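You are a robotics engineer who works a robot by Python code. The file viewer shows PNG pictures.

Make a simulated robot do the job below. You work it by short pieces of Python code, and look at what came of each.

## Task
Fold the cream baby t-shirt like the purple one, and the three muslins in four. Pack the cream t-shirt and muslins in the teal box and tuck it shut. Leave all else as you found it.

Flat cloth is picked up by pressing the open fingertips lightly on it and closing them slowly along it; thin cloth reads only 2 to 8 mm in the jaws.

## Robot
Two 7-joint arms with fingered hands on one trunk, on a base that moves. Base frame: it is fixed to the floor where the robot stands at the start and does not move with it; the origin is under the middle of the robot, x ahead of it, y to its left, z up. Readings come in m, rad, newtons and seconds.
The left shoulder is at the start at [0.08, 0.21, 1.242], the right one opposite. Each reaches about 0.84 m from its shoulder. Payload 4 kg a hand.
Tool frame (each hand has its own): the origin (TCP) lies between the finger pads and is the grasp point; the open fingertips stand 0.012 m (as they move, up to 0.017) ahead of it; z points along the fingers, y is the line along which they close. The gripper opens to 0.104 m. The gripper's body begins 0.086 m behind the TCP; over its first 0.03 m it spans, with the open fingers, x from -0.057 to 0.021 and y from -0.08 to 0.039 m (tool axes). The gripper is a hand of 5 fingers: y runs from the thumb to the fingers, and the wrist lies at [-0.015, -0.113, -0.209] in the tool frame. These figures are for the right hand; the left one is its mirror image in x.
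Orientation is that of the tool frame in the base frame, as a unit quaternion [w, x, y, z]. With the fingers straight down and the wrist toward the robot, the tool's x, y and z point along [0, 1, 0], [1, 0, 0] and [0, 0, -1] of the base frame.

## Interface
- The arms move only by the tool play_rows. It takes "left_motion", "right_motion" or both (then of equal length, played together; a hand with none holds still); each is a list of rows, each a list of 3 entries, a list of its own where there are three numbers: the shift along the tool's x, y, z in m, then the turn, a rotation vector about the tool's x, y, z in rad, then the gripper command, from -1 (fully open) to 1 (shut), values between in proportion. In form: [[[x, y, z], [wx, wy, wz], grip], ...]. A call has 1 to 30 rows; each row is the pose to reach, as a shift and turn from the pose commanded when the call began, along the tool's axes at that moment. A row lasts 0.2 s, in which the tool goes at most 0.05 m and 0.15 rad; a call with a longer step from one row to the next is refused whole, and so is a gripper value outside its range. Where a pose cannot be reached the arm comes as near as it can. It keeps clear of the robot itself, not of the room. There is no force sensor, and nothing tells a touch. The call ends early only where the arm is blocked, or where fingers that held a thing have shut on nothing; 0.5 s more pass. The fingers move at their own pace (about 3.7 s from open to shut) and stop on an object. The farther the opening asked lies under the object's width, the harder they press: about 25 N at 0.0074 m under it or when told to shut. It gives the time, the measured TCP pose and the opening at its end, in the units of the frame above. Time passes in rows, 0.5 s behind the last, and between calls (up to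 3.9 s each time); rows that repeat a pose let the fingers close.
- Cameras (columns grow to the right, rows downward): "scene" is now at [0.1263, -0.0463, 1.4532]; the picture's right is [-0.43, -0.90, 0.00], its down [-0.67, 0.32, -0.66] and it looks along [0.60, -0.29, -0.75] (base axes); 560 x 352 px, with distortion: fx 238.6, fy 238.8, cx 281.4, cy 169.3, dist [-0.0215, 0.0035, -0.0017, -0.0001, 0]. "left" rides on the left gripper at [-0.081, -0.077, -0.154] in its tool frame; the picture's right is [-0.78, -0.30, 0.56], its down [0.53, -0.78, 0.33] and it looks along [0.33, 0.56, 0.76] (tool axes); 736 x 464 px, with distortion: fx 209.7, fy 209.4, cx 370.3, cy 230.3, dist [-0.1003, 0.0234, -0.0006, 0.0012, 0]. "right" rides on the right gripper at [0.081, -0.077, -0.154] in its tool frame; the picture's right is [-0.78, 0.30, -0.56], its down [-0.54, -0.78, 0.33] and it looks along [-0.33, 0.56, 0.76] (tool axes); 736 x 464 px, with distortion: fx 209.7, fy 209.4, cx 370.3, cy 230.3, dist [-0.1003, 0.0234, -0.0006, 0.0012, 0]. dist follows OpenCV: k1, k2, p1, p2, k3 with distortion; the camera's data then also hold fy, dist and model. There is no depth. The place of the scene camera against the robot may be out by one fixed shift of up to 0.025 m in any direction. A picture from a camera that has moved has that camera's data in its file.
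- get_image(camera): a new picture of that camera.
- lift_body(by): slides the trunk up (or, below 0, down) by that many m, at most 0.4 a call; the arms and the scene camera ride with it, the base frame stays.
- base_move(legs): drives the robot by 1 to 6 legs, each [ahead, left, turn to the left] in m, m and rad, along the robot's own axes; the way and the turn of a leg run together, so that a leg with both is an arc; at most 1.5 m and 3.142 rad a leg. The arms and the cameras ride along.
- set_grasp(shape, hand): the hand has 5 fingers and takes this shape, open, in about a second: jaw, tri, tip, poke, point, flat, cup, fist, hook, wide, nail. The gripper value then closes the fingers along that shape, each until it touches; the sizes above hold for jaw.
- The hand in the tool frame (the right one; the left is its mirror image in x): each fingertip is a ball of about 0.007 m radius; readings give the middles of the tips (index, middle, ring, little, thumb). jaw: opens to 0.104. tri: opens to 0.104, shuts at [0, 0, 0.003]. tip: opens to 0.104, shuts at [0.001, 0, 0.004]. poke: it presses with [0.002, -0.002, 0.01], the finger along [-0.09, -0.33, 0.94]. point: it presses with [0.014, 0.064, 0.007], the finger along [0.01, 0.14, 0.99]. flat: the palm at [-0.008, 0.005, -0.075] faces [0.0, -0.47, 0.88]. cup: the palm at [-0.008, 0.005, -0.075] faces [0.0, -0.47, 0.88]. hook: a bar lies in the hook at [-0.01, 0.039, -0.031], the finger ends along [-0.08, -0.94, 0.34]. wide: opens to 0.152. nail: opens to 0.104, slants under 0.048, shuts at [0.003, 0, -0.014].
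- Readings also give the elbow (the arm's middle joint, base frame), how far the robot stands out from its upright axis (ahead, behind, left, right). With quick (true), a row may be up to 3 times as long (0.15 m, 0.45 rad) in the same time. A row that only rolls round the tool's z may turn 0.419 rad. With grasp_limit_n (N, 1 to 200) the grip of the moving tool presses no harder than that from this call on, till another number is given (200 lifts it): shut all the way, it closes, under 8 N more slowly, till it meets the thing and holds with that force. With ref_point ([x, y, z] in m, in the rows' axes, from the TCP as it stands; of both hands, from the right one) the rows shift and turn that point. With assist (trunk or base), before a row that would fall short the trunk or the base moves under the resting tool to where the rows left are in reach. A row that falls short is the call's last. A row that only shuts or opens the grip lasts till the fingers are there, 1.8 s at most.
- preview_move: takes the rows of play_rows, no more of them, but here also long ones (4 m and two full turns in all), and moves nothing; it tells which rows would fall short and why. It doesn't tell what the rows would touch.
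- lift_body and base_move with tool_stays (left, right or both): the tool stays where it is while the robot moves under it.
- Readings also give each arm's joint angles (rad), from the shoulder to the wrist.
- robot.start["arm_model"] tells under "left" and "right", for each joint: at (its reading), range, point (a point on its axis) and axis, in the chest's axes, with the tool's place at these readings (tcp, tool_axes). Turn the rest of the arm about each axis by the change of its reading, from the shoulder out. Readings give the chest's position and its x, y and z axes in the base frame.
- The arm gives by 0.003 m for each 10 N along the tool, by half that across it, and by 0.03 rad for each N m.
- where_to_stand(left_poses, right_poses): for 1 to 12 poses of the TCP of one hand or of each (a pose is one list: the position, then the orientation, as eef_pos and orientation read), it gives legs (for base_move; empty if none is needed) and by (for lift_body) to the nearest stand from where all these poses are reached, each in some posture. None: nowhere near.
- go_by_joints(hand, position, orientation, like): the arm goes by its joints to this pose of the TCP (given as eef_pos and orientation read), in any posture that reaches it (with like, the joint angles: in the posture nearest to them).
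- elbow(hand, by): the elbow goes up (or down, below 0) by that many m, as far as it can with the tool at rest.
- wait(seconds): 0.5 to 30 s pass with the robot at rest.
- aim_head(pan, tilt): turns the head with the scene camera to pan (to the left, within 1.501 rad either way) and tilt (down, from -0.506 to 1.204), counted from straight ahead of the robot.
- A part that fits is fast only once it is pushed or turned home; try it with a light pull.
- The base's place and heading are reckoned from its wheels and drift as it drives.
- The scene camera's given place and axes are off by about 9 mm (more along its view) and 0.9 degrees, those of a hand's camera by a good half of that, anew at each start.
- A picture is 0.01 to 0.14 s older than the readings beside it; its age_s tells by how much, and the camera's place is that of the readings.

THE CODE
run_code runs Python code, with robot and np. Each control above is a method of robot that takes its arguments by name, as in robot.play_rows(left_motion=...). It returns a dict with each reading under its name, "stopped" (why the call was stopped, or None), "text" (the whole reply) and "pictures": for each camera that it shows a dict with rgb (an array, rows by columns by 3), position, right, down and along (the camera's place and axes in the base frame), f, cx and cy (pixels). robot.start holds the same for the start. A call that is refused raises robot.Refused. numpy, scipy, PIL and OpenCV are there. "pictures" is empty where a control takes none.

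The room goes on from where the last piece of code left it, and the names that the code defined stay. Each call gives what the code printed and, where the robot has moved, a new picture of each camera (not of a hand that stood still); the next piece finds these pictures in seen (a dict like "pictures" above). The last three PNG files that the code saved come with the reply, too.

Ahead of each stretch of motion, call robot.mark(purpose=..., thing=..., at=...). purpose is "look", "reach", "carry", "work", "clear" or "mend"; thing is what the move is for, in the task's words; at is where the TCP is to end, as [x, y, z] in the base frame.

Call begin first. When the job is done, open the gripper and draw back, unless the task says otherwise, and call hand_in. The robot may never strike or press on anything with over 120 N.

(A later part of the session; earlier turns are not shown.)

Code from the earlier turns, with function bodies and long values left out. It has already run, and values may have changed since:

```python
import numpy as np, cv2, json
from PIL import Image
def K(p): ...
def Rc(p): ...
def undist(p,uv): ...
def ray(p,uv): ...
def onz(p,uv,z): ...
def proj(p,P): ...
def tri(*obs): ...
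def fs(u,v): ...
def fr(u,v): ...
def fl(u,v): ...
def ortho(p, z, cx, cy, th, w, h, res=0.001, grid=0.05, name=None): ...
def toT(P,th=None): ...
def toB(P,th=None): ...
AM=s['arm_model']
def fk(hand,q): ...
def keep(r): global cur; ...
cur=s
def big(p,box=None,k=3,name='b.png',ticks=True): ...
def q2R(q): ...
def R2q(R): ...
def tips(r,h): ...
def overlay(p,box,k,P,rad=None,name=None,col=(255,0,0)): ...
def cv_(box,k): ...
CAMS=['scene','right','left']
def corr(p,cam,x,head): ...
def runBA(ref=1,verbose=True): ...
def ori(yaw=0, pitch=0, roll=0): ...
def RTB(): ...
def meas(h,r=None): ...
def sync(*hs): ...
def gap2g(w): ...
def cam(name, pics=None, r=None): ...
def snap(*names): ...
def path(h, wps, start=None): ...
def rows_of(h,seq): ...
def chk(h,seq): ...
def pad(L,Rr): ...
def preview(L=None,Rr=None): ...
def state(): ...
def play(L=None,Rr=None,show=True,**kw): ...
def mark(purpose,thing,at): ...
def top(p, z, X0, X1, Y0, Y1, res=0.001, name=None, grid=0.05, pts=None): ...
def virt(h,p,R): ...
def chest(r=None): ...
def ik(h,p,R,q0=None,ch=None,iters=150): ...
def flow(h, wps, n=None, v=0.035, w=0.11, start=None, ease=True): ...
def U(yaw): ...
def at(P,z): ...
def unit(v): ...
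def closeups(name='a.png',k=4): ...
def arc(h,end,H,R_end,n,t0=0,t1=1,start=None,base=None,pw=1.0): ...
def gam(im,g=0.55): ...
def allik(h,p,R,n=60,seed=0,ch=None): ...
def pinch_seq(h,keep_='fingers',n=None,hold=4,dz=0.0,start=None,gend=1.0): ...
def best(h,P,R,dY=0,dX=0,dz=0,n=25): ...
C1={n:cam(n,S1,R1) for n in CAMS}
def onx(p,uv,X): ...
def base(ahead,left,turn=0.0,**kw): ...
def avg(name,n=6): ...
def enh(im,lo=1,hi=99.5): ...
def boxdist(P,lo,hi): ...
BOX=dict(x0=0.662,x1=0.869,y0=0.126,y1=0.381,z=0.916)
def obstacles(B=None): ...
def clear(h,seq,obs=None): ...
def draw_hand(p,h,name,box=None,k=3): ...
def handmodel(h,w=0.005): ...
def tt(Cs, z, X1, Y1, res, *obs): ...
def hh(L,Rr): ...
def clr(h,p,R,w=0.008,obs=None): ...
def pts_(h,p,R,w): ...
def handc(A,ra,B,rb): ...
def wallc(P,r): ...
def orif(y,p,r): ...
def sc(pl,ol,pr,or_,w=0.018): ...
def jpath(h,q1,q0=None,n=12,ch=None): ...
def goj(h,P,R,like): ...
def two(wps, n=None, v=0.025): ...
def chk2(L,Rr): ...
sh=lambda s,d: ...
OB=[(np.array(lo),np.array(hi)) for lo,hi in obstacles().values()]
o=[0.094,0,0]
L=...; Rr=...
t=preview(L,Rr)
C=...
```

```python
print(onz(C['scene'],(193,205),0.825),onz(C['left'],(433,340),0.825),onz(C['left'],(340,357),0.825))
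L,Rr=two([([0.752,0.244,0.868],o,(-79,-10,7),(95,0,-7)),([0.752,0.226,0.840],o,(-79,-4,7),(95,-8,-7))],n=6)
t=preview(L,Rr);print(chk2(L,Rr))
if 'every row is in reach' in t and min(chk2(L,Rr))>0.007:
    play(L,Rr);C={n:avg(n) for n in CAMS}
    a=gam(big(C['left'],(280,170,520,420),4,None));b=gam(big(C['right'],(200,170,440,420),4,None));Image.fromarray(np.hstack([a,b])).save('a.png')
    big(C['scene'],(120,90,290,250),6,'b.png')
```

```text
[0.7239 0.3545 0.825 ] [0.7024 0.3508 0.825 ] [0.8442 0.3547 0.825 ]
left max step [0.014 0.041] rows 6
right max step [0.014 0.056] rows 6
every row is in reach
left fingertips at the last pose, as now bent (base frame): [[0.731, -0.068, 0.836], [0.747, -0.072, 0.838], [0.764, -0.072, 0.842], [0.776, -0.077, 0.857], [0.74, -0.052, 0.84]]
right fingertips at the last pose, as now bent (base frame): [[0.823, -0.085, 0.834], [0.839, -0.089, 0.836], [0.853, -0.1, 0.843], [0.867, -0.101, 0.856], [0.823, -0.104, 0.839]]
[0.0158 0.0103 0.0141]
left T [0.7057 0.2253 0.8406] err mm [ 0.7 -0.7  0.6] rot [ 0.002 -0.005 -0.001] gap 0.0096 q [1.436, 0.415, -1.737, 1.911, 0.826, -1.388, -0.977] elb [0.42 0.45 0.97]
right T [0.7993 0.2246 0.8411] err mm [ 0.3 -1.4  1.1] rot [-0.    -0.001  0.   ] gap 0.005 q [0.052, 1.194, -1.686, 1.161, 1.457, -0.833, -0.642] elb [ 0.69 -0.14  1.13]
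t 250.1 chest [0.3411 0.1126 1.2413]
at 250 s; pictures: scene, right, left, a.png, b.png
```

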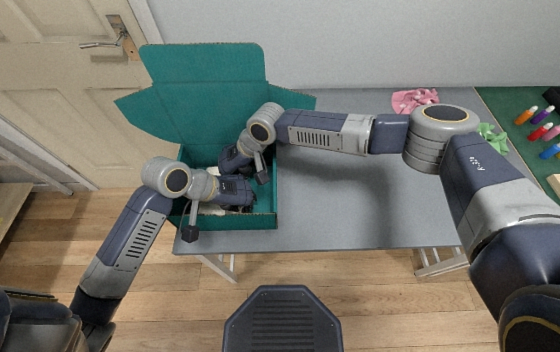

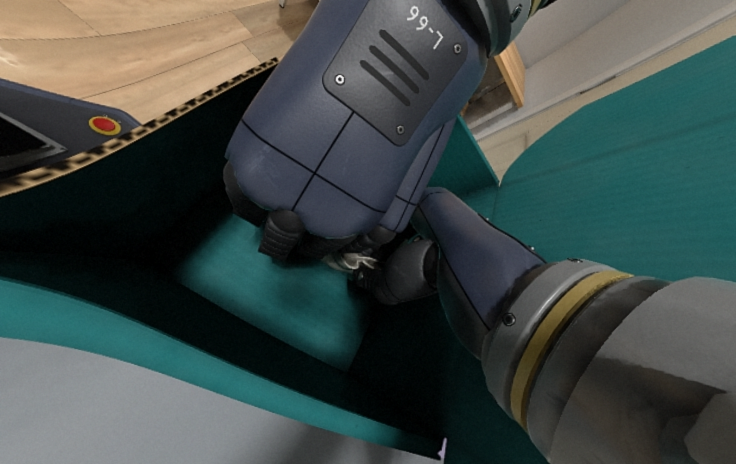

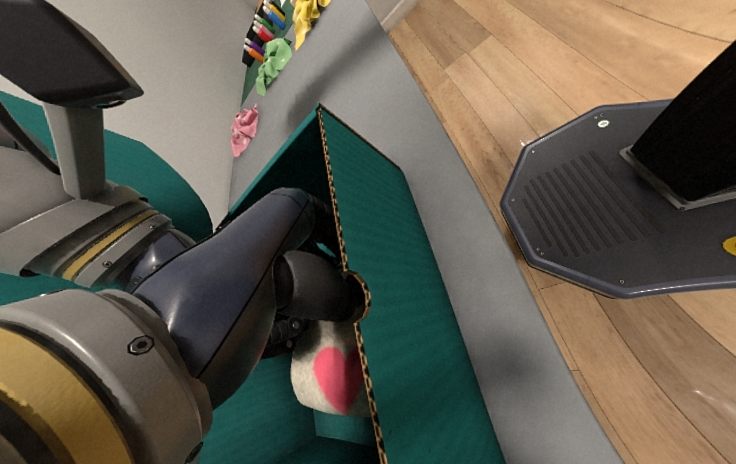

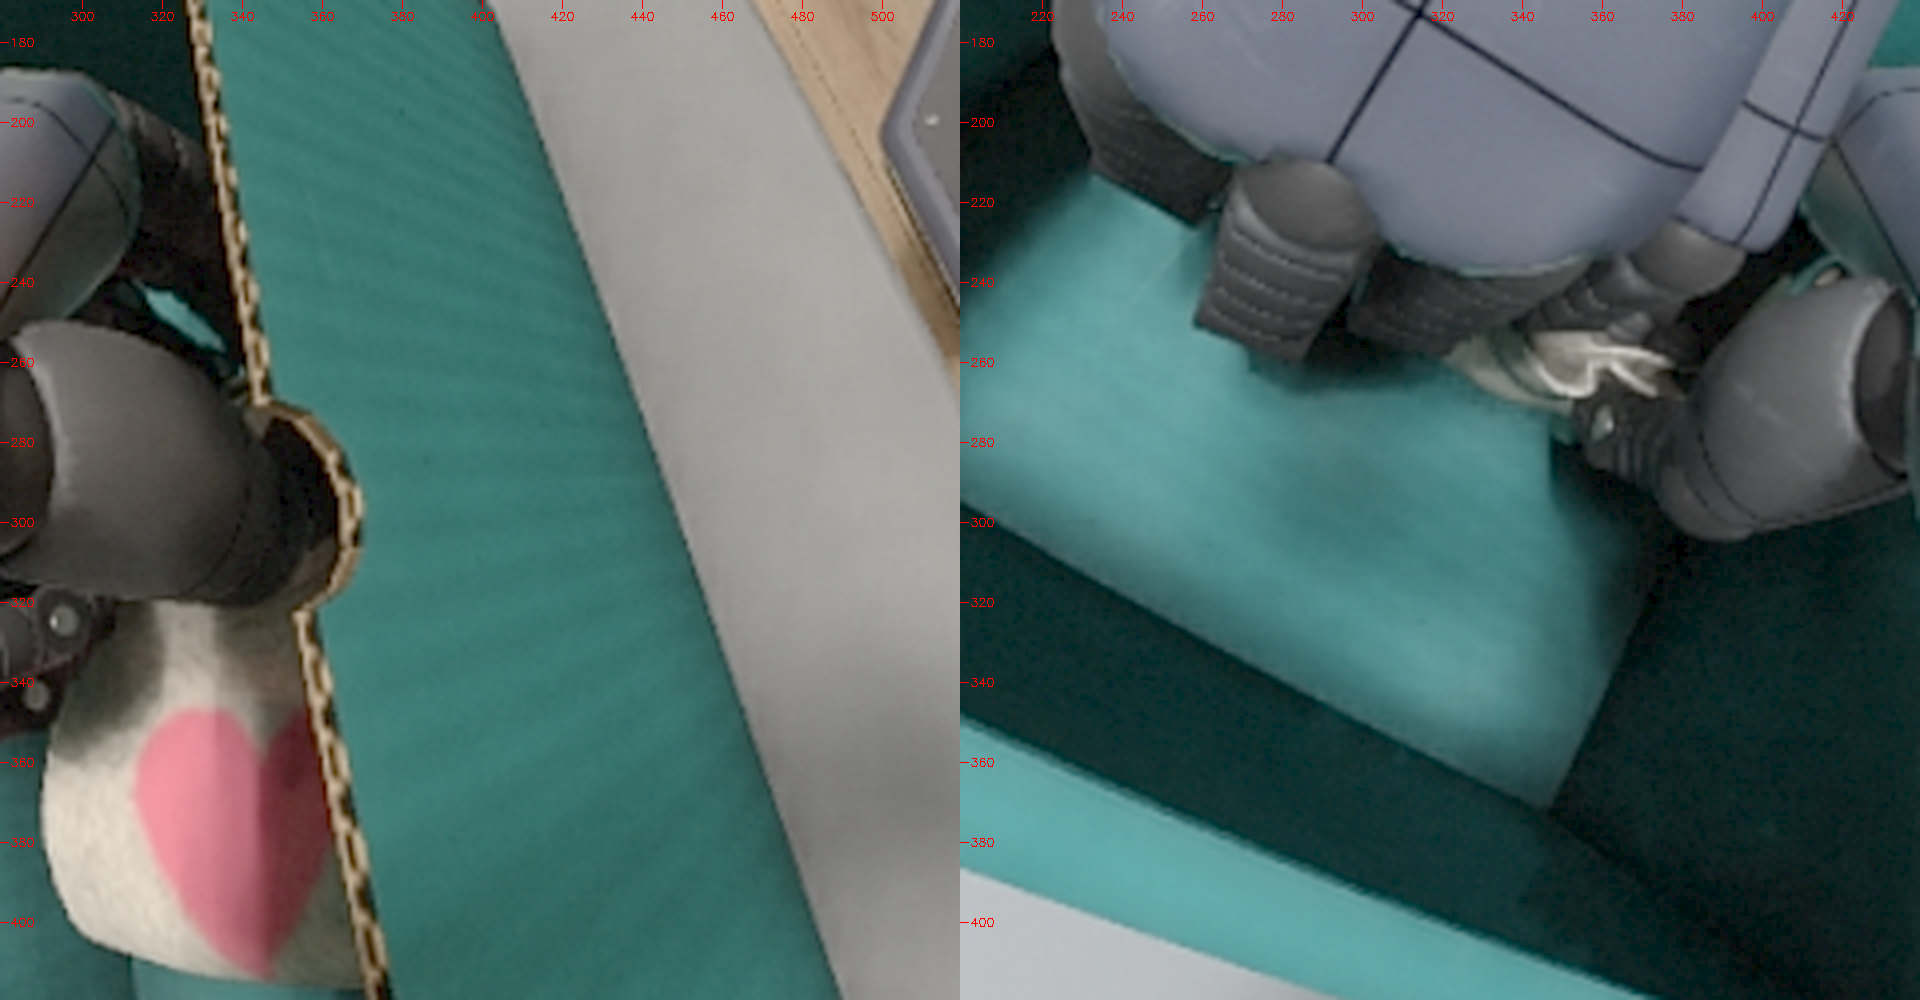

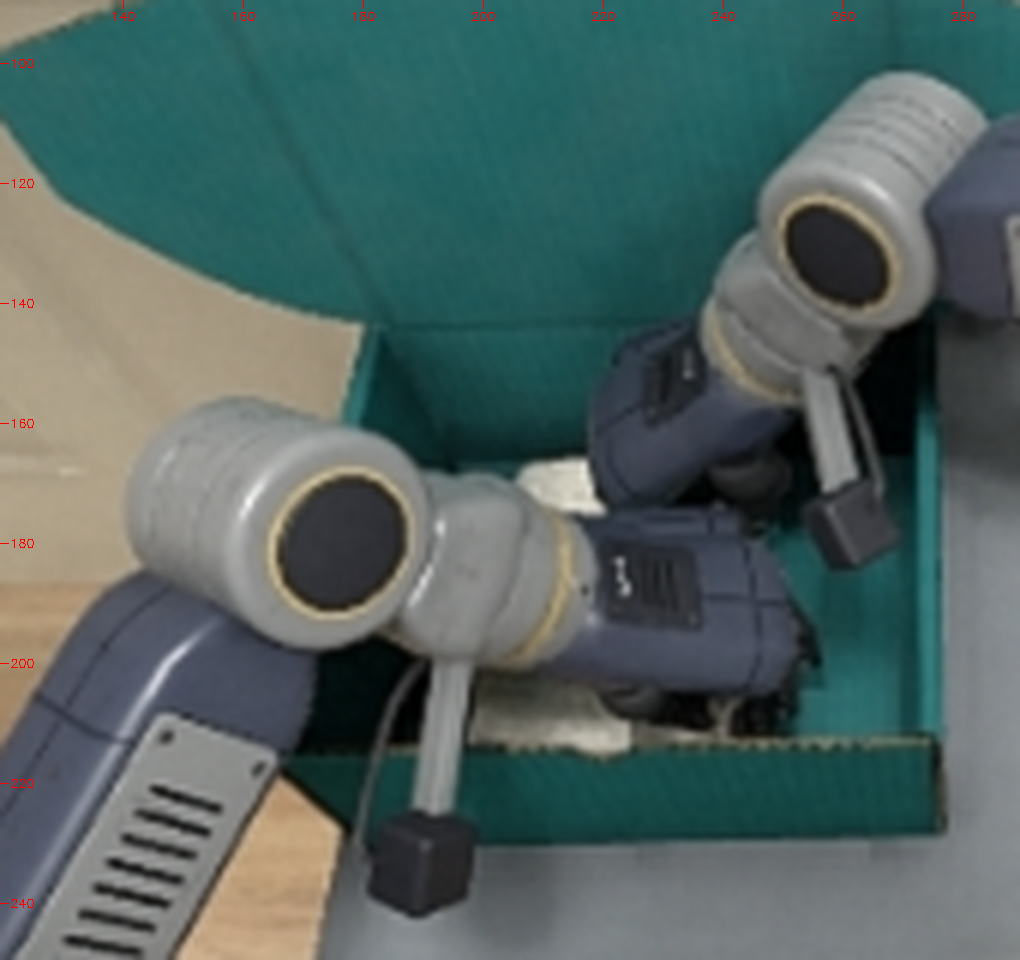

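```python
def setg(seq,g): return [(p,R,g) for p,R,_ in seq]
g24=gap2g(0.024)
def seg(c,o,a,b,g,n,SL,SR):
    return path('left',[(np.array(c)-np.array(o)/2,ori(*a),g,n)],SL),path('right',[(np.array(c)+np.array(o)/2,ori(*b),g,n)],SR)
L,Rr=[],[]
for c,a,b,g,n in (([0.752,0.243,0.836],(-79,0,7),(95,-10,-7),None,2),([0.752,0.243,0.841],(-82,12,7),(95,-16,-7),g24,4),([0.752,0.212,0.841],(-86,18,7),(95,-22,-7),None,3),([0.752,0.187,0.842],(-90,22,7),(95,-26,-7),None,3),([0.752,0.190,0.885],(-88,20,7),(95,-24,-7),None,3)):
    l,r=seg(c,o,a,b,g,n,L[-1] if L else None,Rr[-1] if Rr else None);L+=l;Rr+=r
L+=flow('left',[([0.703,0.215,0.95],ori(-75,16,5),None),([0.66,0.30,1.0],ori(-35,12,0),gap2g(0.04))],n=11,start=L[-1])
Rr+=flow('right',[([0.797,0.19,0.95],ori(90,-18,-7),None),([0.76,0.12,1.0],ori(50,0,0),gap2g(0.04))],n=11,start=Rr[-1])
t=preview(L,Rr);print(chk2(L[:15],Rr[:15]),chk2(L[15:],Rr[15:]))
if 'every row is in reach' in t and min(chk2(L,Rr))>0.006:
    mark('clear','cream t-shirt in the teal box',L[-1][0]);play(L,Rr);C={n:avg(n) for n in CAMS}
    a=gam(big(C['left'],(280,170,560,450),4,None));b=gam(big(C['right'],(180,60,460,340),4,None));Image.fromarray(np.hstack([a,b])).save('a.png')
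    big(C['scene'],(150,120,290,240),8,'b.png')
```

```text
left max step [0.025 0.102] rows 26
right max step [0.028 0.11 ] rows 26
every row is in reach
left fingertips at the last pose, as now bent (base frame): [[0.725, 0.014, 0.999], [0.74, 0.022, 1.0], [0.752, 0.035, 1.001], [0.764, 0.044, 1.014], [0.721, 0.032, 0.998]]
right fingertips at the last pose, as now bent (base frame): [[0.755, -0.169, 0.996], [0.763, -0.184, 0.996], [0.765, -0.202, 1.0], [0.773, -0.215, 1.012], [0.74, -0.184, 0.998]]
[0.0081 0.0147 0.0143] [0.0247 0.0108 0.0124]
left T [0.6603 0.2992 1.0003] err mm [ 0.3 -0.8  0.3] rot [-0.002  0.003  0.002] gap 0.0391 q [1.864, 1.415, -1.937, 2.487, 1.096, -0.623, 0.11] elb [0.32 0.6  1.2 ]
right T [0.7601 0.1183 1.0003] err mm [ 0.1 -1.7  0.3] rot [-0.002  0.001  0.001] gap 0.0391 q [0.565, 1.461, -1.623, 1.943, 1.098, -1.004, 0.604] elb [ 0.66 -0.28  1.21]
t 256.1 chest [0.3406 0.1126 1.2417]
at 256 s; pictures: scene, right, left, b.png
```

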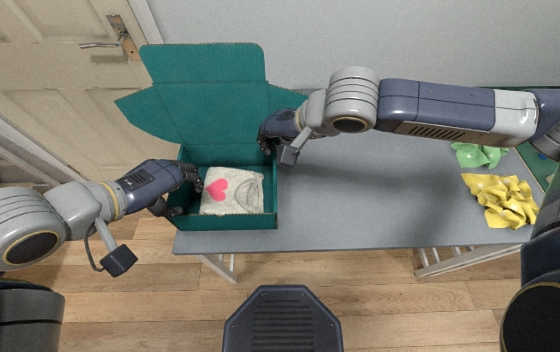

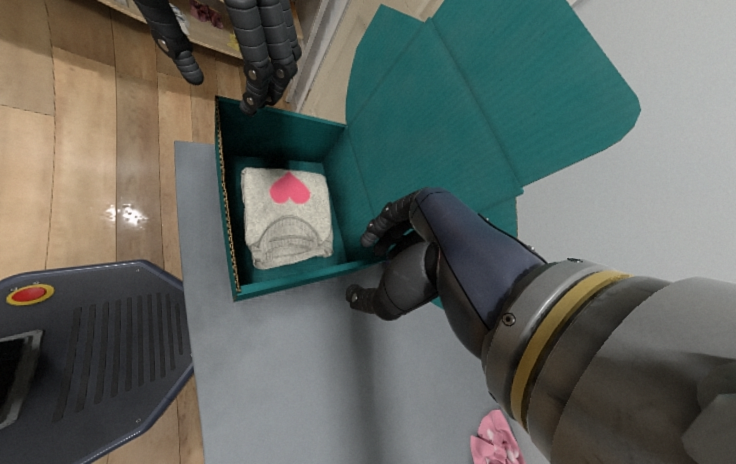

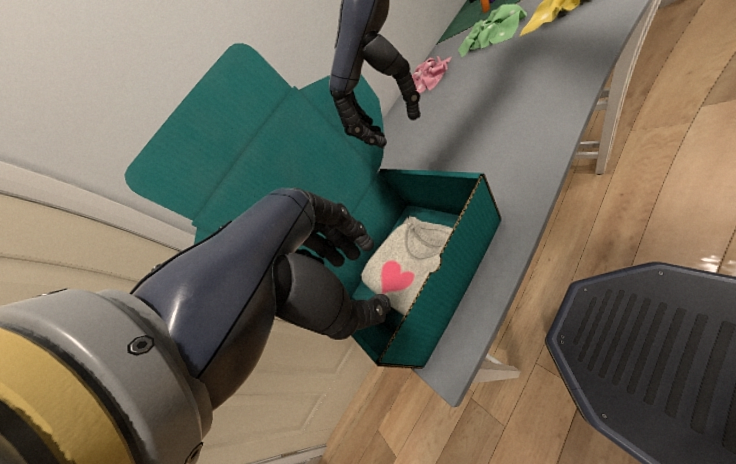

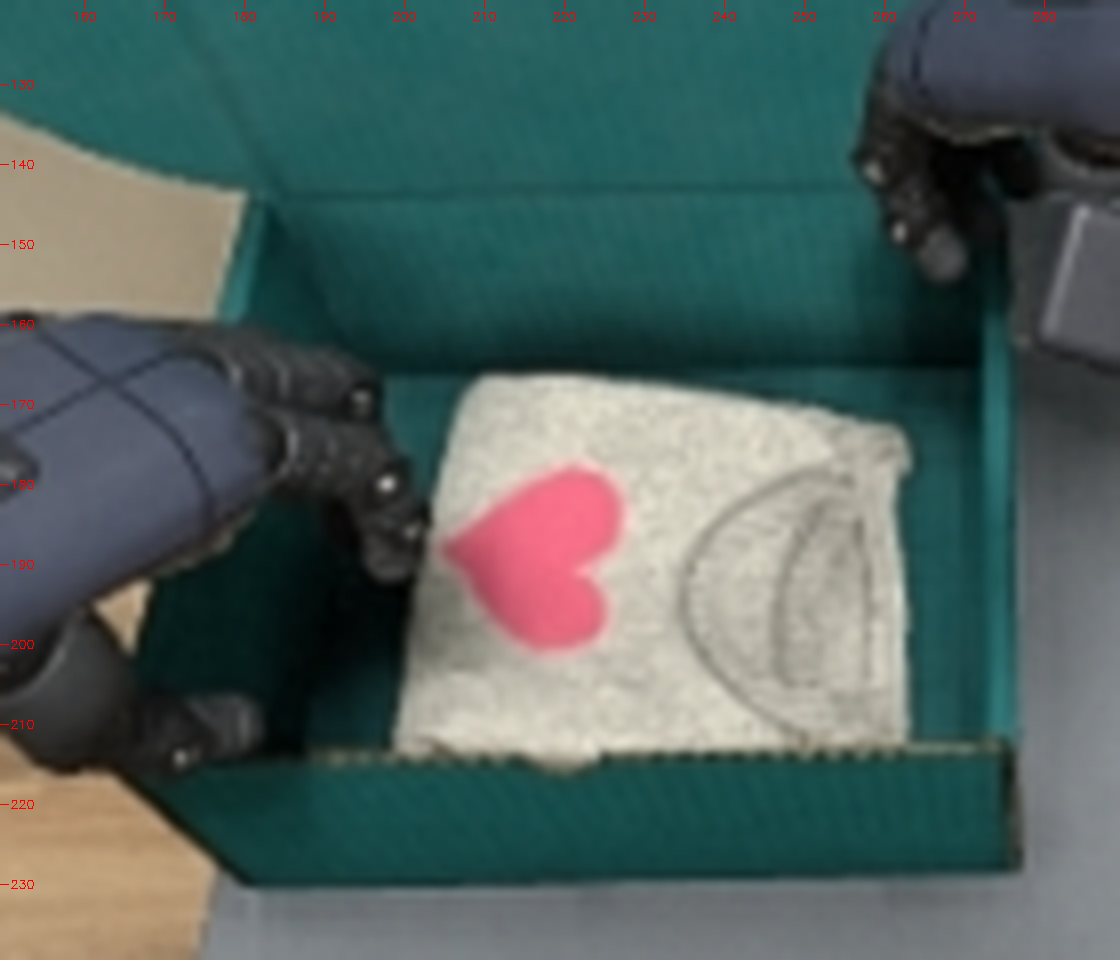

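```python
im=top(C['right'],0.82,0.65,0.88,0.11,0.39,0.0003,grid=0.02);Image.fromarray(gam(im)).save('a.png')
big(C1['scene'] if False else C['scene'],(380,70,560,250),6,'b.png');
print(cur['left_joint angles'])
```

```text
[1.864, 1.415, -1.937, 2.487, 1.096, -0.623, 0.11]
at 256 s; pictures: a.png, b.png
```

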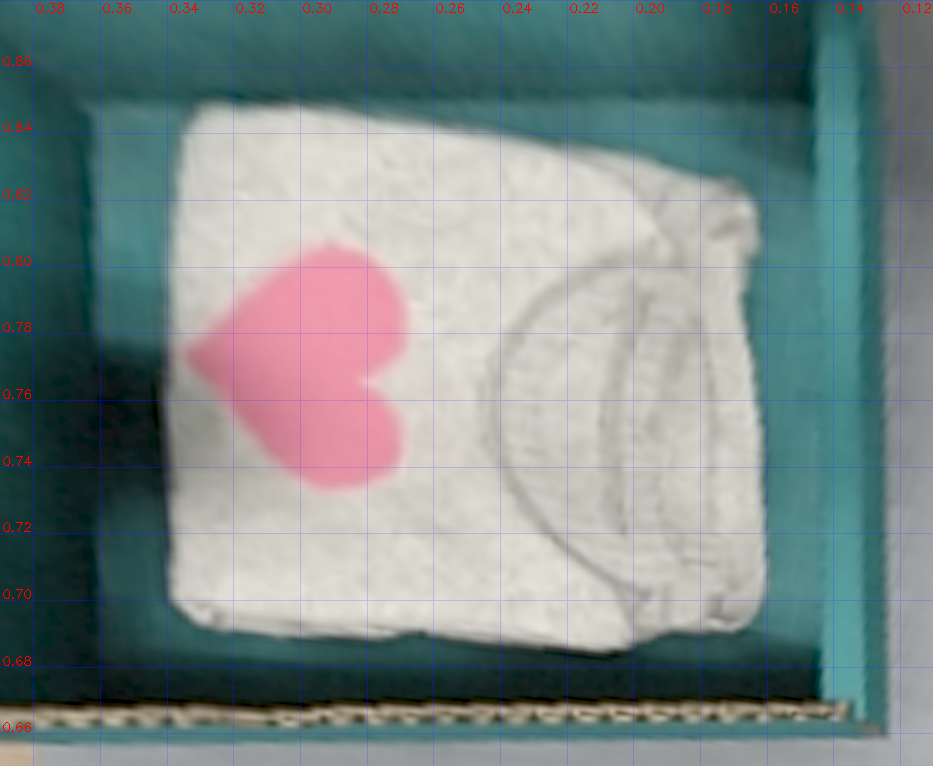

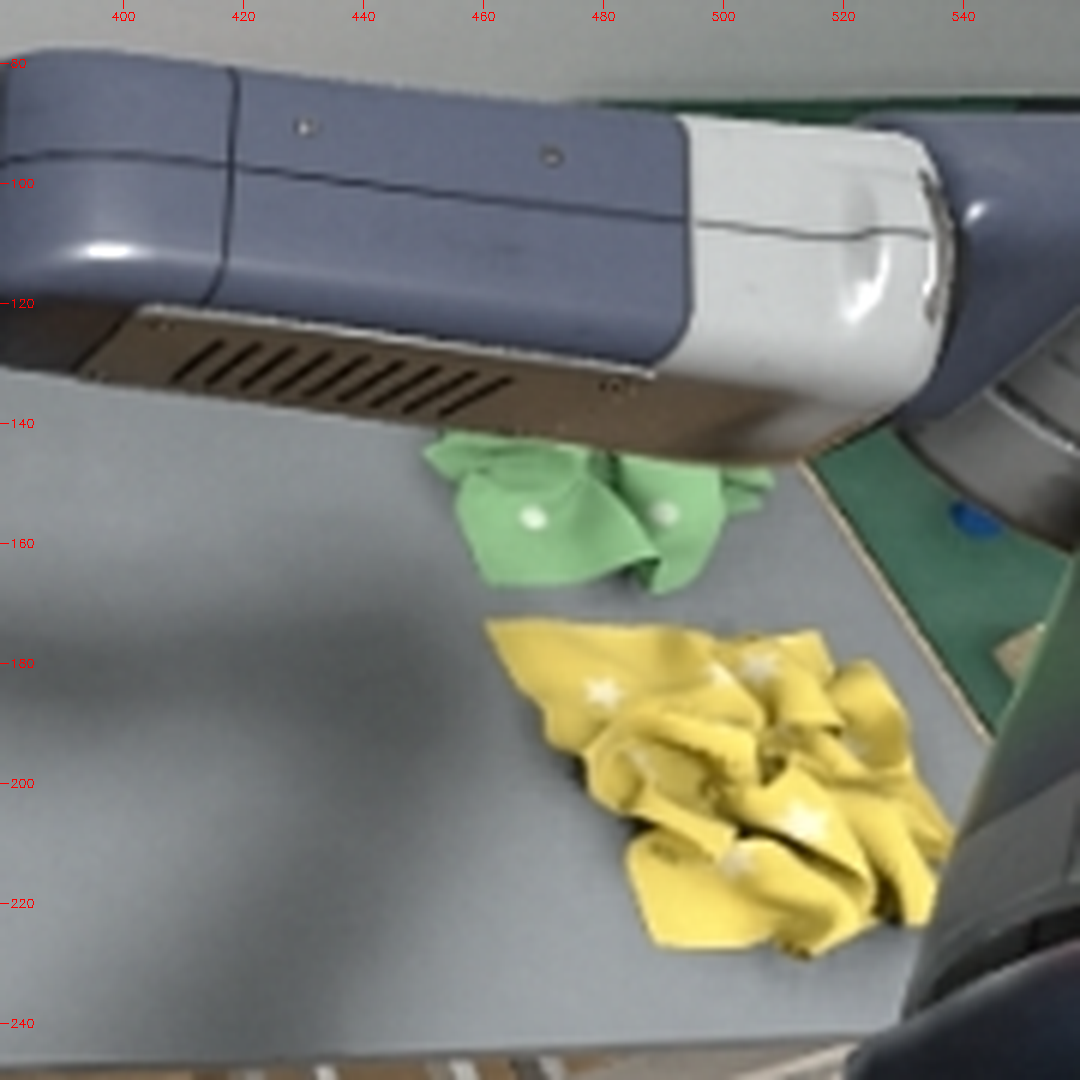

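```python
mark('reach','yellow muslin',[0.68,-0.12,1.0])
base(0.02,-0.43)
C={n:avg(n) for n in CAMS}
big(C['scene'],(260,60,460,260),6,'a.png');top(C['scene'],0.805,0.60,1.25,-0.72,-0.25,0.0006,name='b.png');
```

```text
left T [ 0.6749 -0.1372  1.0004] err mm [0. 0. 0.] rot [0. 0. 0.] gap 0.0391 q [1.866, 1.415, -1.939, 2.487, 1.098, -0.623, 0.106] elb [0.33 0.17 1.2 ]
right T [ 0.7749 -0.3182  1.0005] err mm [0. 0. 0.] rot [0. 0. 0.] gap 0.0391 q [0.564, 1.463, -1.621, 1.941, 1.1, -1.005, 0.604] elb [ 0.67 -0.71  1.21]
t 259.2 chest [ 0.3552 -0.3238  1.2417]
[0.2012, -0.4345, -0.395]
at 259 s; pictures: scene, right, left, a.png, b.png
```

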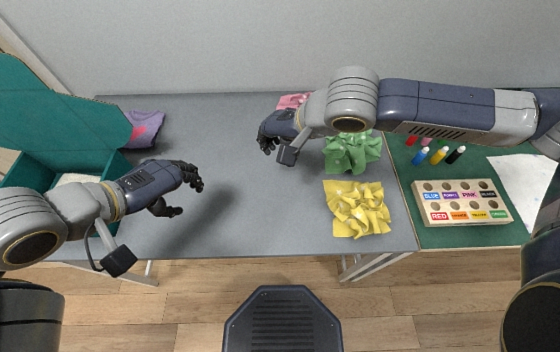

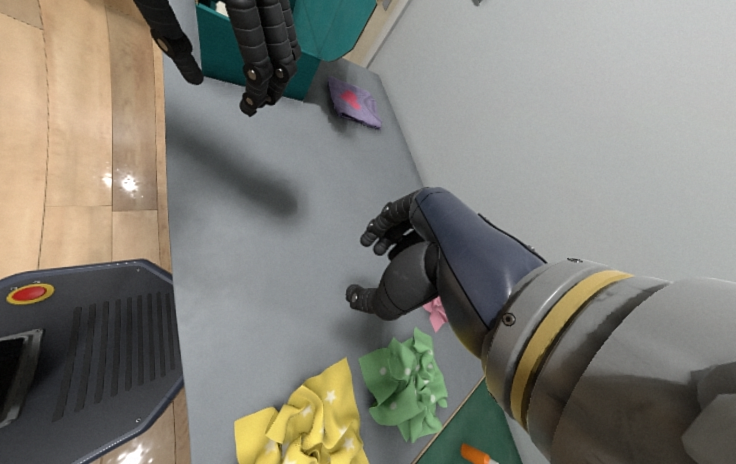

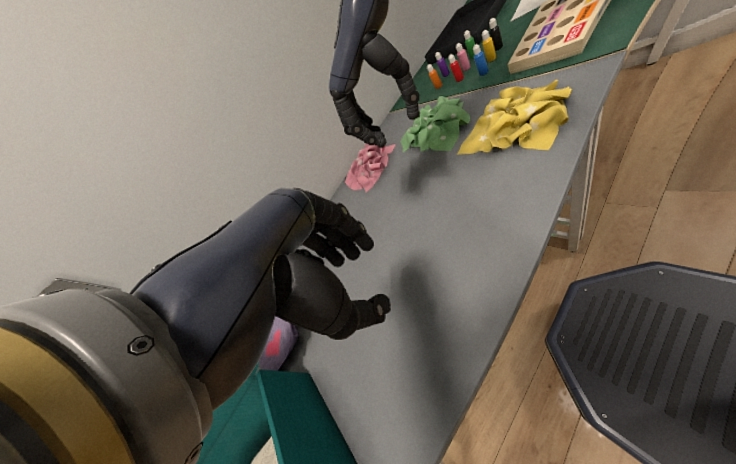

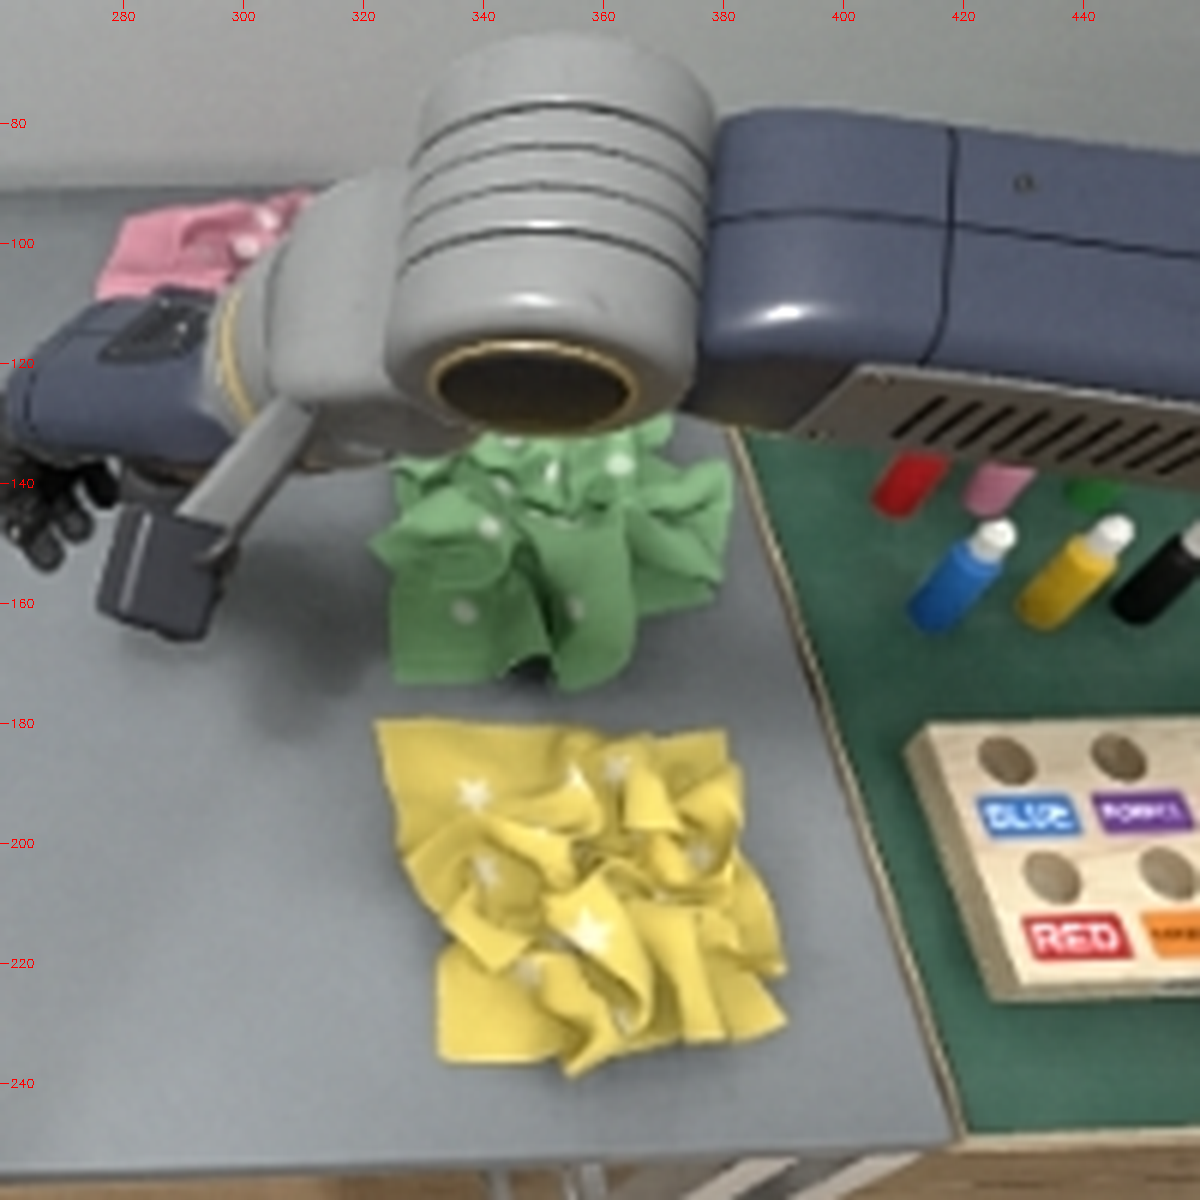

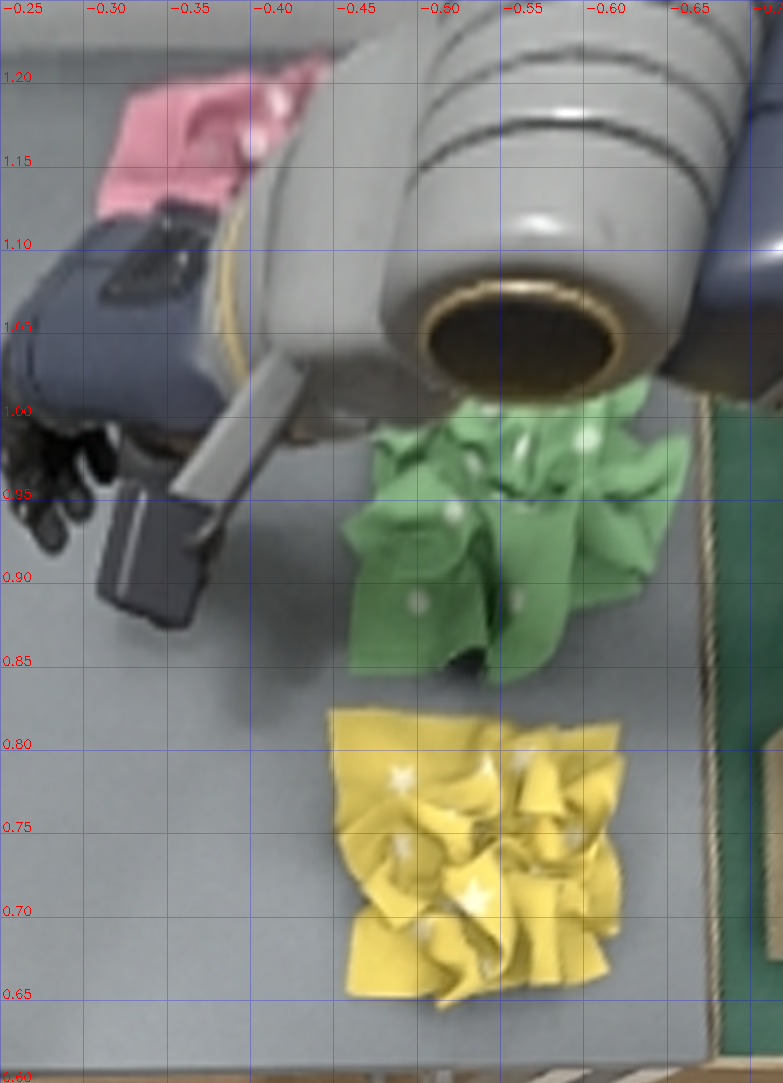

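```python
PLh=np.array([0.672,-0.475,0.86]);PRh=np.array([0.685,-0.600,0.86])
L=flow('left',[([0.66,-0.33,0.93],ori(-35,6),None),(PLh,ori(-35,2),gap2g(0.03))],n=14)
Rr=flow('right',[([0.73,-0.52,0.94],ori(42,0),None),(PRh,ori(35,2),gap2g(0.03))],n=14)
t=preview(L,Rr);print(hh(L,Rr))
for h,P,R in(('left',PLh,ori(-35,2)),('right',PRh,ori(35,2))):
    q,e,pts=ik(h,P,R);print('near',q.round(2),e,pts[3].round(2))
    for x in allik(h,P,R,30)[:5]: print(h,round(x[0],2),x[1].round(2),x[2][3].round(2))
```

```text
left max step [0.032 0.016] rows 14
right max step [0.029 0.029] rows 14
left hand would fall short: row 2, 3, 4, 5, 6, 7, 8, 9, 10, 11, 12, 13, 14 (row 2: the arm would meet the robot's body; short by 0.013 m and 0.0 rad; another posture of the arm reaches the last pose; with assist the robot looks for a place from which the rows are in reach)
left fingertips at the last pose, as now bent (base frame): [[0.451, -0.72, 0.857], [0.465, -0.711, 0.857], [0.48, -0.702, 0.861], [0.492, -0.695, 0.873], [0.426, -0.67, 0.856]]
right fingertips at the last pose, as now bent (base frame): [[0.431, -0.803, 0.856], [0.435, -0.819, 0.856], [0.439, -0.836, 0.86], [0.445, -0.85, 0.872], [0.38, -0.821, 0.855]]
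(0.038, 13)
near [ 1.11 -0.43 -1.92  1.72 -0.5  -1.17  0.12] 6.039724728409368e-06 [ 0.36 -0.21  0.97]
left 0.68 [-0.7   0.22 -0.44  1.72 -0.25 -1.33  0.54] [ 0.48 -0.14  0.95]
left 0.67 [-0.64  0.23 -0.52  1.72 -0.24 -1.33  0.56] [ 0.48 -0.14  0.95]
left 0.67 [-0.55  0.24 -0.62  1.72 -0.23 -1.34  0.58] [ 0.49 -0.13  0.95]
left 0.67 [ 1.1  -0.44 -1.9   1.72 -0.5  -1.16  0.11] [ 0.36 -0.21  0.97]
left 0.52 [-1.35  0.21  0.31  1.72 -0.34 -1.29  0.41] [ 0.44 -0.16  0.94]
near [ 1.56  1.56 -2.39  2.03  1.05 -0.18  0.08] 7.367328693125835e-05 [ 0.42 -0.83  1.25]
right 0.53 [-0.58 -0.32  1.09  2.03  0.87 -1.48 -0.96] [ 0.33 -0.57  0.96]
right 0.44 [-0.35 -0.22  0.94  2.03  0.8  -1.57 -1.04] [ 0.35 -0.54  0.95]
right 0.4 [-0.14 -0.17  0.78  2.03  0.76 -1.61 -1.08] [ 0.36 -0.53  0.95]
right 0.39 [-0.12 -0.17  0.75  2.03  0.75 -1.61 -1.09] [ 0.36 -0.53  0.95]
right 0.39 [-0.09 -0.17  0.74  2.03  0.75 -1.62 -1.09] [ 0.37 -0.53  0.95]
at 259 s; pictures: scene
```

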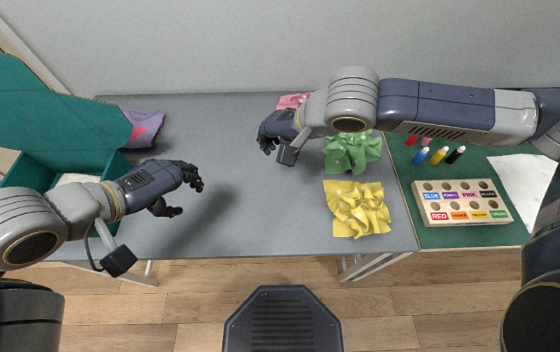

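```python
def fam(h,P,R,q0,n=14,step=0.25,ch=None):
    # postures along the self-motion around q0
    out=[]
    for s in(1,-1):
        q,e,pts=ik(h,P,R,q0,ch);prev=None
        for i in range(n):
            t_,Rr_,pp,axs=fk(h,q);J=np.vstack([np.cross(axs,t_-pp).T,axs.T]);v=np.linalg.svd(J)[2][-1]
            v=v*(np.sign(v@prev) if prev is not None else s*np.sign(v[2]));prev=v
            if e<1e-3 and (i or s>0):
                rg=np.array(AM[h]['range']);out.append((s*i,round(float(np.min(np.minimum(q-rg[:,0],rg[:,1]-q))),2),q.round(2),pts[3].round(2)))
            q,e,pts=ik(h,P,R,q+v*step,ch)
    return sorted(out,key=lambda a:a[0])
for x in fam('left',PLh,ori(-35,2),[-0.55,0.24,-0.62,1.72,-0.23,-1.34,0.58],8):print(*x)
for x in fam('right',PRh,ori(35,2),[1.2,0.6,-1.7,2.03,0.6,-1.0,0.3],8):print(*x)
```

```text
-7 0.67 [-0.05  0.9  -1.71  1.72  0.24 -1.34  1.3 ] [ 0.67 -0.11  1.06]
-6 0.64 [-0.03  0.76 -1.6   1.72  0.15 -1.36  1.16] [ 0.64 -0.1   1.03]
-5 0.63 [-0.04  0.63 -1.48  1.72  0.06 -1.38  1.02] [ 0.61 -0.1   1.  ]
-4 0.63 [-0.08  0.5  -1.33  1.72 -0.03 -1.38  0.89] [ 0.58 -0.11  0.98]
-3 0.64 [-0.15  0.4  -1.17  1.72 -0.1  -1.37  0.78] [ 0.55 -0.11  0.96]
-2 0.65 [-0.27  0.33 -0.99  1.72 -0.15 -1.36  0.7 ] [ 0.52 -0.12  0.95]
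-1 0.66 [-0.4   0.27 -0.81  1.72 -0.2  -1.35  0.63] [ 0.5  -0.13  0.95]
0 0.67 [-0.55  0.24 -0.62  1.72 -0.23 -1.34  0.58] [ 0.49 -0.13  0.95]
1 0.68 [-0.71  0.22 -0.43  1.72 -0.25 -1.33  0.54] [ 0.48 -0.14  0.94]
2 0.69 [-0.87  0.21 -0.25  1.72 -0.28 -1.32  0.51] [ 0.47 -0.14  0.94]
3 0.7 [-1.03  0.2  -0.06  1.72 -0.3  -1.31  0.47] [ 0.46 -0.15  0.94]
4 0.68 [-1.19  0.2   0.13  1.72 -0.32 -1.3   0.44] [ 0.45 -0.15  0.94]
5 0.52 [-1.35  0.21  0.31  1.72 -0.34 -1.29  0.41] [ 0.44 -0.16  0.94]
6 0.36 [-1.51  0.23  0.5   1.72 -0.36 -1.28  0.37] [ 0.43 -0.16  0.95]
7 0.21 [-1.66  0.25  0.69  1.72 -0.38 -1.26  0.33] [ 0.42 -0.17  0.95]
-7 0.1 [ 1.47  1.64 -2.47  2.03  0.48 -0.09  0.73] [ 0.45 -0.83  1.28]
-6 0.11 [ 1.49  1.63 -2.45  2.03  0.65 -0.1   0.55] [ 0.44 -0.83  1.27]
-5 0.13 [ 1.51  1.61 -2.44  2.03  0.81 -0.12  0.37] [ 0.43 -0.83  1.27]
-4 0.16 [ 1.54  1.58 -2.41  2.03  0.97 -0.15  0.18] [ 0.42 -0.83  1.26]
-3 0.19 [ 1.59  1.54 -2.37  2.03  1.11 -0.21  0.01] [ 0.41 -0.83  1.25]
-2 0.21 [ 1.66  1.47 -2.31  2.03  1.2  -0.3  -0.15] [ 0.39 -0.83  1.23]
-1 0.12 [ 1.74  1.37 -2.24  2.03  1.24 -0.43 -0.29] [ 0.36 -0.82  1.19]
0 0.03 [ 1.84  1.24 -2.17  2.03  1.23 -0.57 -0.39] [ 0.34 -0.81  1.16]
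1 0.02 [ 1.85  1.23 -2.17  2.03  1.23 -0.58 -0.4 ] [ 0.33 -0.8   1.15]
2 0.02 [ 1.84  1.23 -2.17  2.03  1.23 -0.58 -0.4 ] [ 0.34 -0.8   1.15]
3 0.02 [ 1.84  1.23 -2.17  2.03  1.23 -0.58 -0.4 ] [ 0.34 -0.8   1.15]
4 0.02 [ 1.84  1.23 -2.17  2.03  1.23 -0.58 -0.4 ] [ 0.34 -0.8   1.15]
5 0.02 [ 1.84  1.23 -2.17  2.03  1.23 -0.58 -0.4 ] [ 0.34 -0.8   1.15]
6 0.02 [ 1.84  1.23 -2.17  2.03  1.23 -0.58 -0.4 ] [ 0.34 -0.8   1.15]
7 0.02 [ 1.84  1.23 -2.17  2.03  1.23 -0.58 -0.4 ] [ 0.34 -0.8   1.15]
at 259 s; pictures: none, as the robot has not moved
```

```python
mark('reach','yellow muslin, near corners',PLh)
base(-0.08,-0.15)
Rr=flow('right',[(PRh+[0.01,0,0.05],ori(38,2),None),(PRh,ori(35,2),gap2g(0.03))],n=9)
t=preview(None,Rr)
qr,e,pts=ik('right',PRh,ori(35,2));print('right near',qr.round(2),e,pts[3].round(2))
for x in fam('left',PLh,ori(-35,2),[0.2,0.2,-0.7,1.72,0.1,-1.34,0.0],6):print(*x)
for x in fam('right',PRh,ori(35,2),[0.3,0.3,-0.6,1.8,0.5,-1.3,0.0],6):print(*x)
```

```text
left T [ 0.5933 -0.2853  1.0007] err mm [0. 0. 0.] rot [0. 0. 0.] gap 0.0391 q [1.866, 1.415, -1.939, 2.487, 1.098, -0.623, 0.106] elb [0.25 0.02 1.2 ]
right T [ 0.6939 -0.4662  1.0009] err mm [0. 0. 0.] rot [0. 0. 0.] gap 0.0391 q [0.565, 1.463, -1.621, 1.943, 1.098, -1.005, 0.604] elb [ 0.59 -0.86  1.21]
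t 261.2 chest [ 0.2741 -0.4726  1.2417]
[0.0709, -0.5438, -0.396]
right max step [0.032 0.038] rows 9
every row is in reach
right fingertips at the last pose, as now bent (base frame): [[0.432, -0.803, 0.856], [0.435, -0.819, 0.856], [0.439, -0.836, 0.86], [0.445, -0.85, 0.872], [0.38, -0.82, 0.855]]
right near [ 1.1   1.17 -2.07  1.96  0.59 -0.71  0.65] 2.6867232568403967e-07 [ 0.46 -0.94  1.13]
-5 0.67 [ 0.85  0.3  -1.57  1.9   0.17 -1.22  0.22] [ 0.4  -0.18  0.95]
-4 0.67 [ 0.81  0.17 -1.45  1.9   0.12 -1.24  0.09] [ 0.37 -0.21  0.95]
-3 0.67 [ 0.7   0.1  -1.28  1.9   0.09 -1.24  0.01] [ 0.36 -0.23  0.94]
-2 0.67 [ 0.54  0.07 -1.1   1.9   0.08 -1.25 -0.03] [ 0.35 -0.24  0.94]
-1 0.67 [ 0.37  0.05 -0.92  1.9   0.07 -1.25 -0.05] [ 0.35 -0.25  0.94]
0 0.67 [ 0.2   0.04 -0.74  1.9   0.07 -1.25 -0.06] [ 0.35 -0.25  0.94]
1 0.67 [ 0.03  0.04 -0.56  1.9   0.07 -1.25 -0.07] [ 0.35 -0.25  0.94]
2 0.67 [-0.15  0.03 -0.38  1.9   0.06 -1.25 -0.08] [ 0.35 -0.25  0.94]
3 0.67 [-0.32  0.03 -0.2   1.9   0.06 -1.25 -0.08] [ 0.35 -0.26  0.94]
4 0.67 [-0.5   0.03 -0.02  1.9   0.06 -1.25 -0.09] [ 0.34 -0.26  0.94]
5 0.67 [-0.67  0.03  0.16  1.9   0.06 -1.25 -0.09] [ 0.34 -0.26  0.94]
-5 0.43 [ 1.44 -0.18 -1.32  1.96  0.29 -1.41 -0.76] [ 0.32 -0.63  0.95]
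-4 0.59 [ 1.28 -0.11 -1.21  1.96  0.33 -1.39 -0.68] [ 0.32 -0.65  0.94]
-3 0.61 [ 1.09 -0.07 -1.06  1.96  0.35 -1.38 -0.64] [ 0.32 -0.66  0.94]
-2 0.61 [ 0.91 -0.06 -0.89  1.96  0.36 -1.37 -0.62] [ 0.32 -0.67  0.94]
-1 0.61 [ 0.73 -0.05 -0.72  1.96  0.36 -1.36 -0.61] [ 0.32 -0.67  0.94]
0 0.61 [ 0.55 -0.04 -0.54  1.96  0.37 -1.36 -0.6 ] [ 0.32 -0.68  0.94]
1 0.61 [ 0.37 -0.04 -0.37  1.96  0.37 -1.36 -0.59] [ 0.32 -0.68  0.94]
2 0.61 [ 0.19 -0.03 -0.2   1.96  0.37 -1.35 -0.59] [ 0.32 -0.68  0.94]
3 0.61 [ 0.01 -0.03 -0.02  1.96  0.38 -1.35 -0.58] [ 0.32 -0.68  0.94]
4 0.61 [-0.17 -0.03  0.15  1.96  0.38 -1.35 -0.58] [ 0.32 -0.68  0.94]
5 0.61 [-0.35 -0.04  0.33  1.96  0.38 -1.35 -0.57] [ 0.32 -0.69  0.94]
at 261 s; pictures: scene, right, left
```

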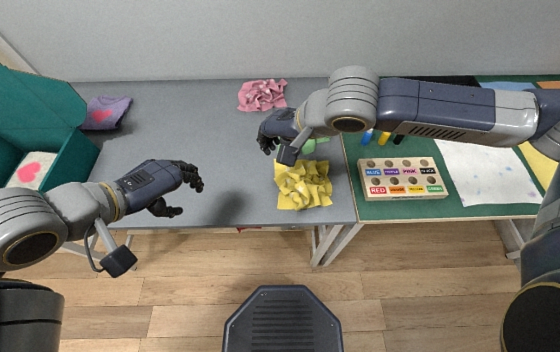

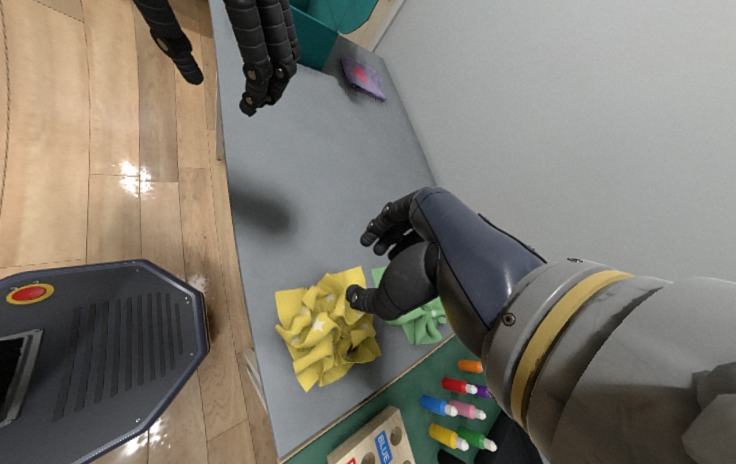

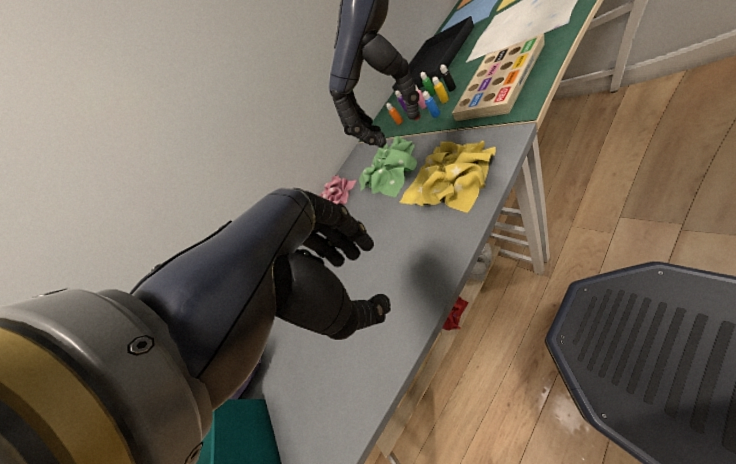

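```python
C={n:avg(n) for n in CAMS}
top(C['right'],0.804,0.62,0.86,-0.66,-0.42,0.00025,grid=0.02,name='a.png');top(C['left'],0.804,0.62,0.86,-0.66,-0.42,0.00025,grid=0.02,name='b.png')
L=flow('left',[([0.66,-0.38,0.93],ori(-35,4),None),(PLh,ori(-35,2),gap2g(0.03))],n=9)
t=preview(L,Rr)
q,e,pts=ik('left',PLh,ori(-35,2),[0.85,0.5,-1.65,1.9,0.25,-1.2,0.4]);print(q.round(2));J=jpath('left',q);print(np.array([j[0] for j in J]).round(3)[::2],hh(J,[Rr[-1]]))
```

```text
left max step [0.033 0.035] rows 9
right max step [0.032 0.038] rows 9
every row is in reach
left fingertips at the last pose, as now bent (base frame): [[0.451, -0.72, 0.857], [0.466, -0.711, 0.857], [0.48, -0.702, 0.861], [0.492, -0.695, 0.873], [0.427, -0.67, 0.856]]
right fingertips at the last pose, as now bent (base frame): [[0.432, -0.803, 0.856], [0.435, -0.819, 0.856], [0.439, -0.836, 0.86], [0.445, -0.85, 0.872], [0.38, -0.82, 0.855]]
[ 0.82  0.48 -1.68  1.9   0.23 -1.18  0.41]
[[ 0.591 -0.285  1.001]
 [ 0.636 -0.299  0.991]
 [ 0.673 -0.326  0.977]
 [ 0.698 -0.362  0.955]
 [ 0.705 -0.406  0.924]
 [ 0.69  -0.453  0.883]] (0.035, 11)
at 261 s; pictures: scene, a.png, b.png
```

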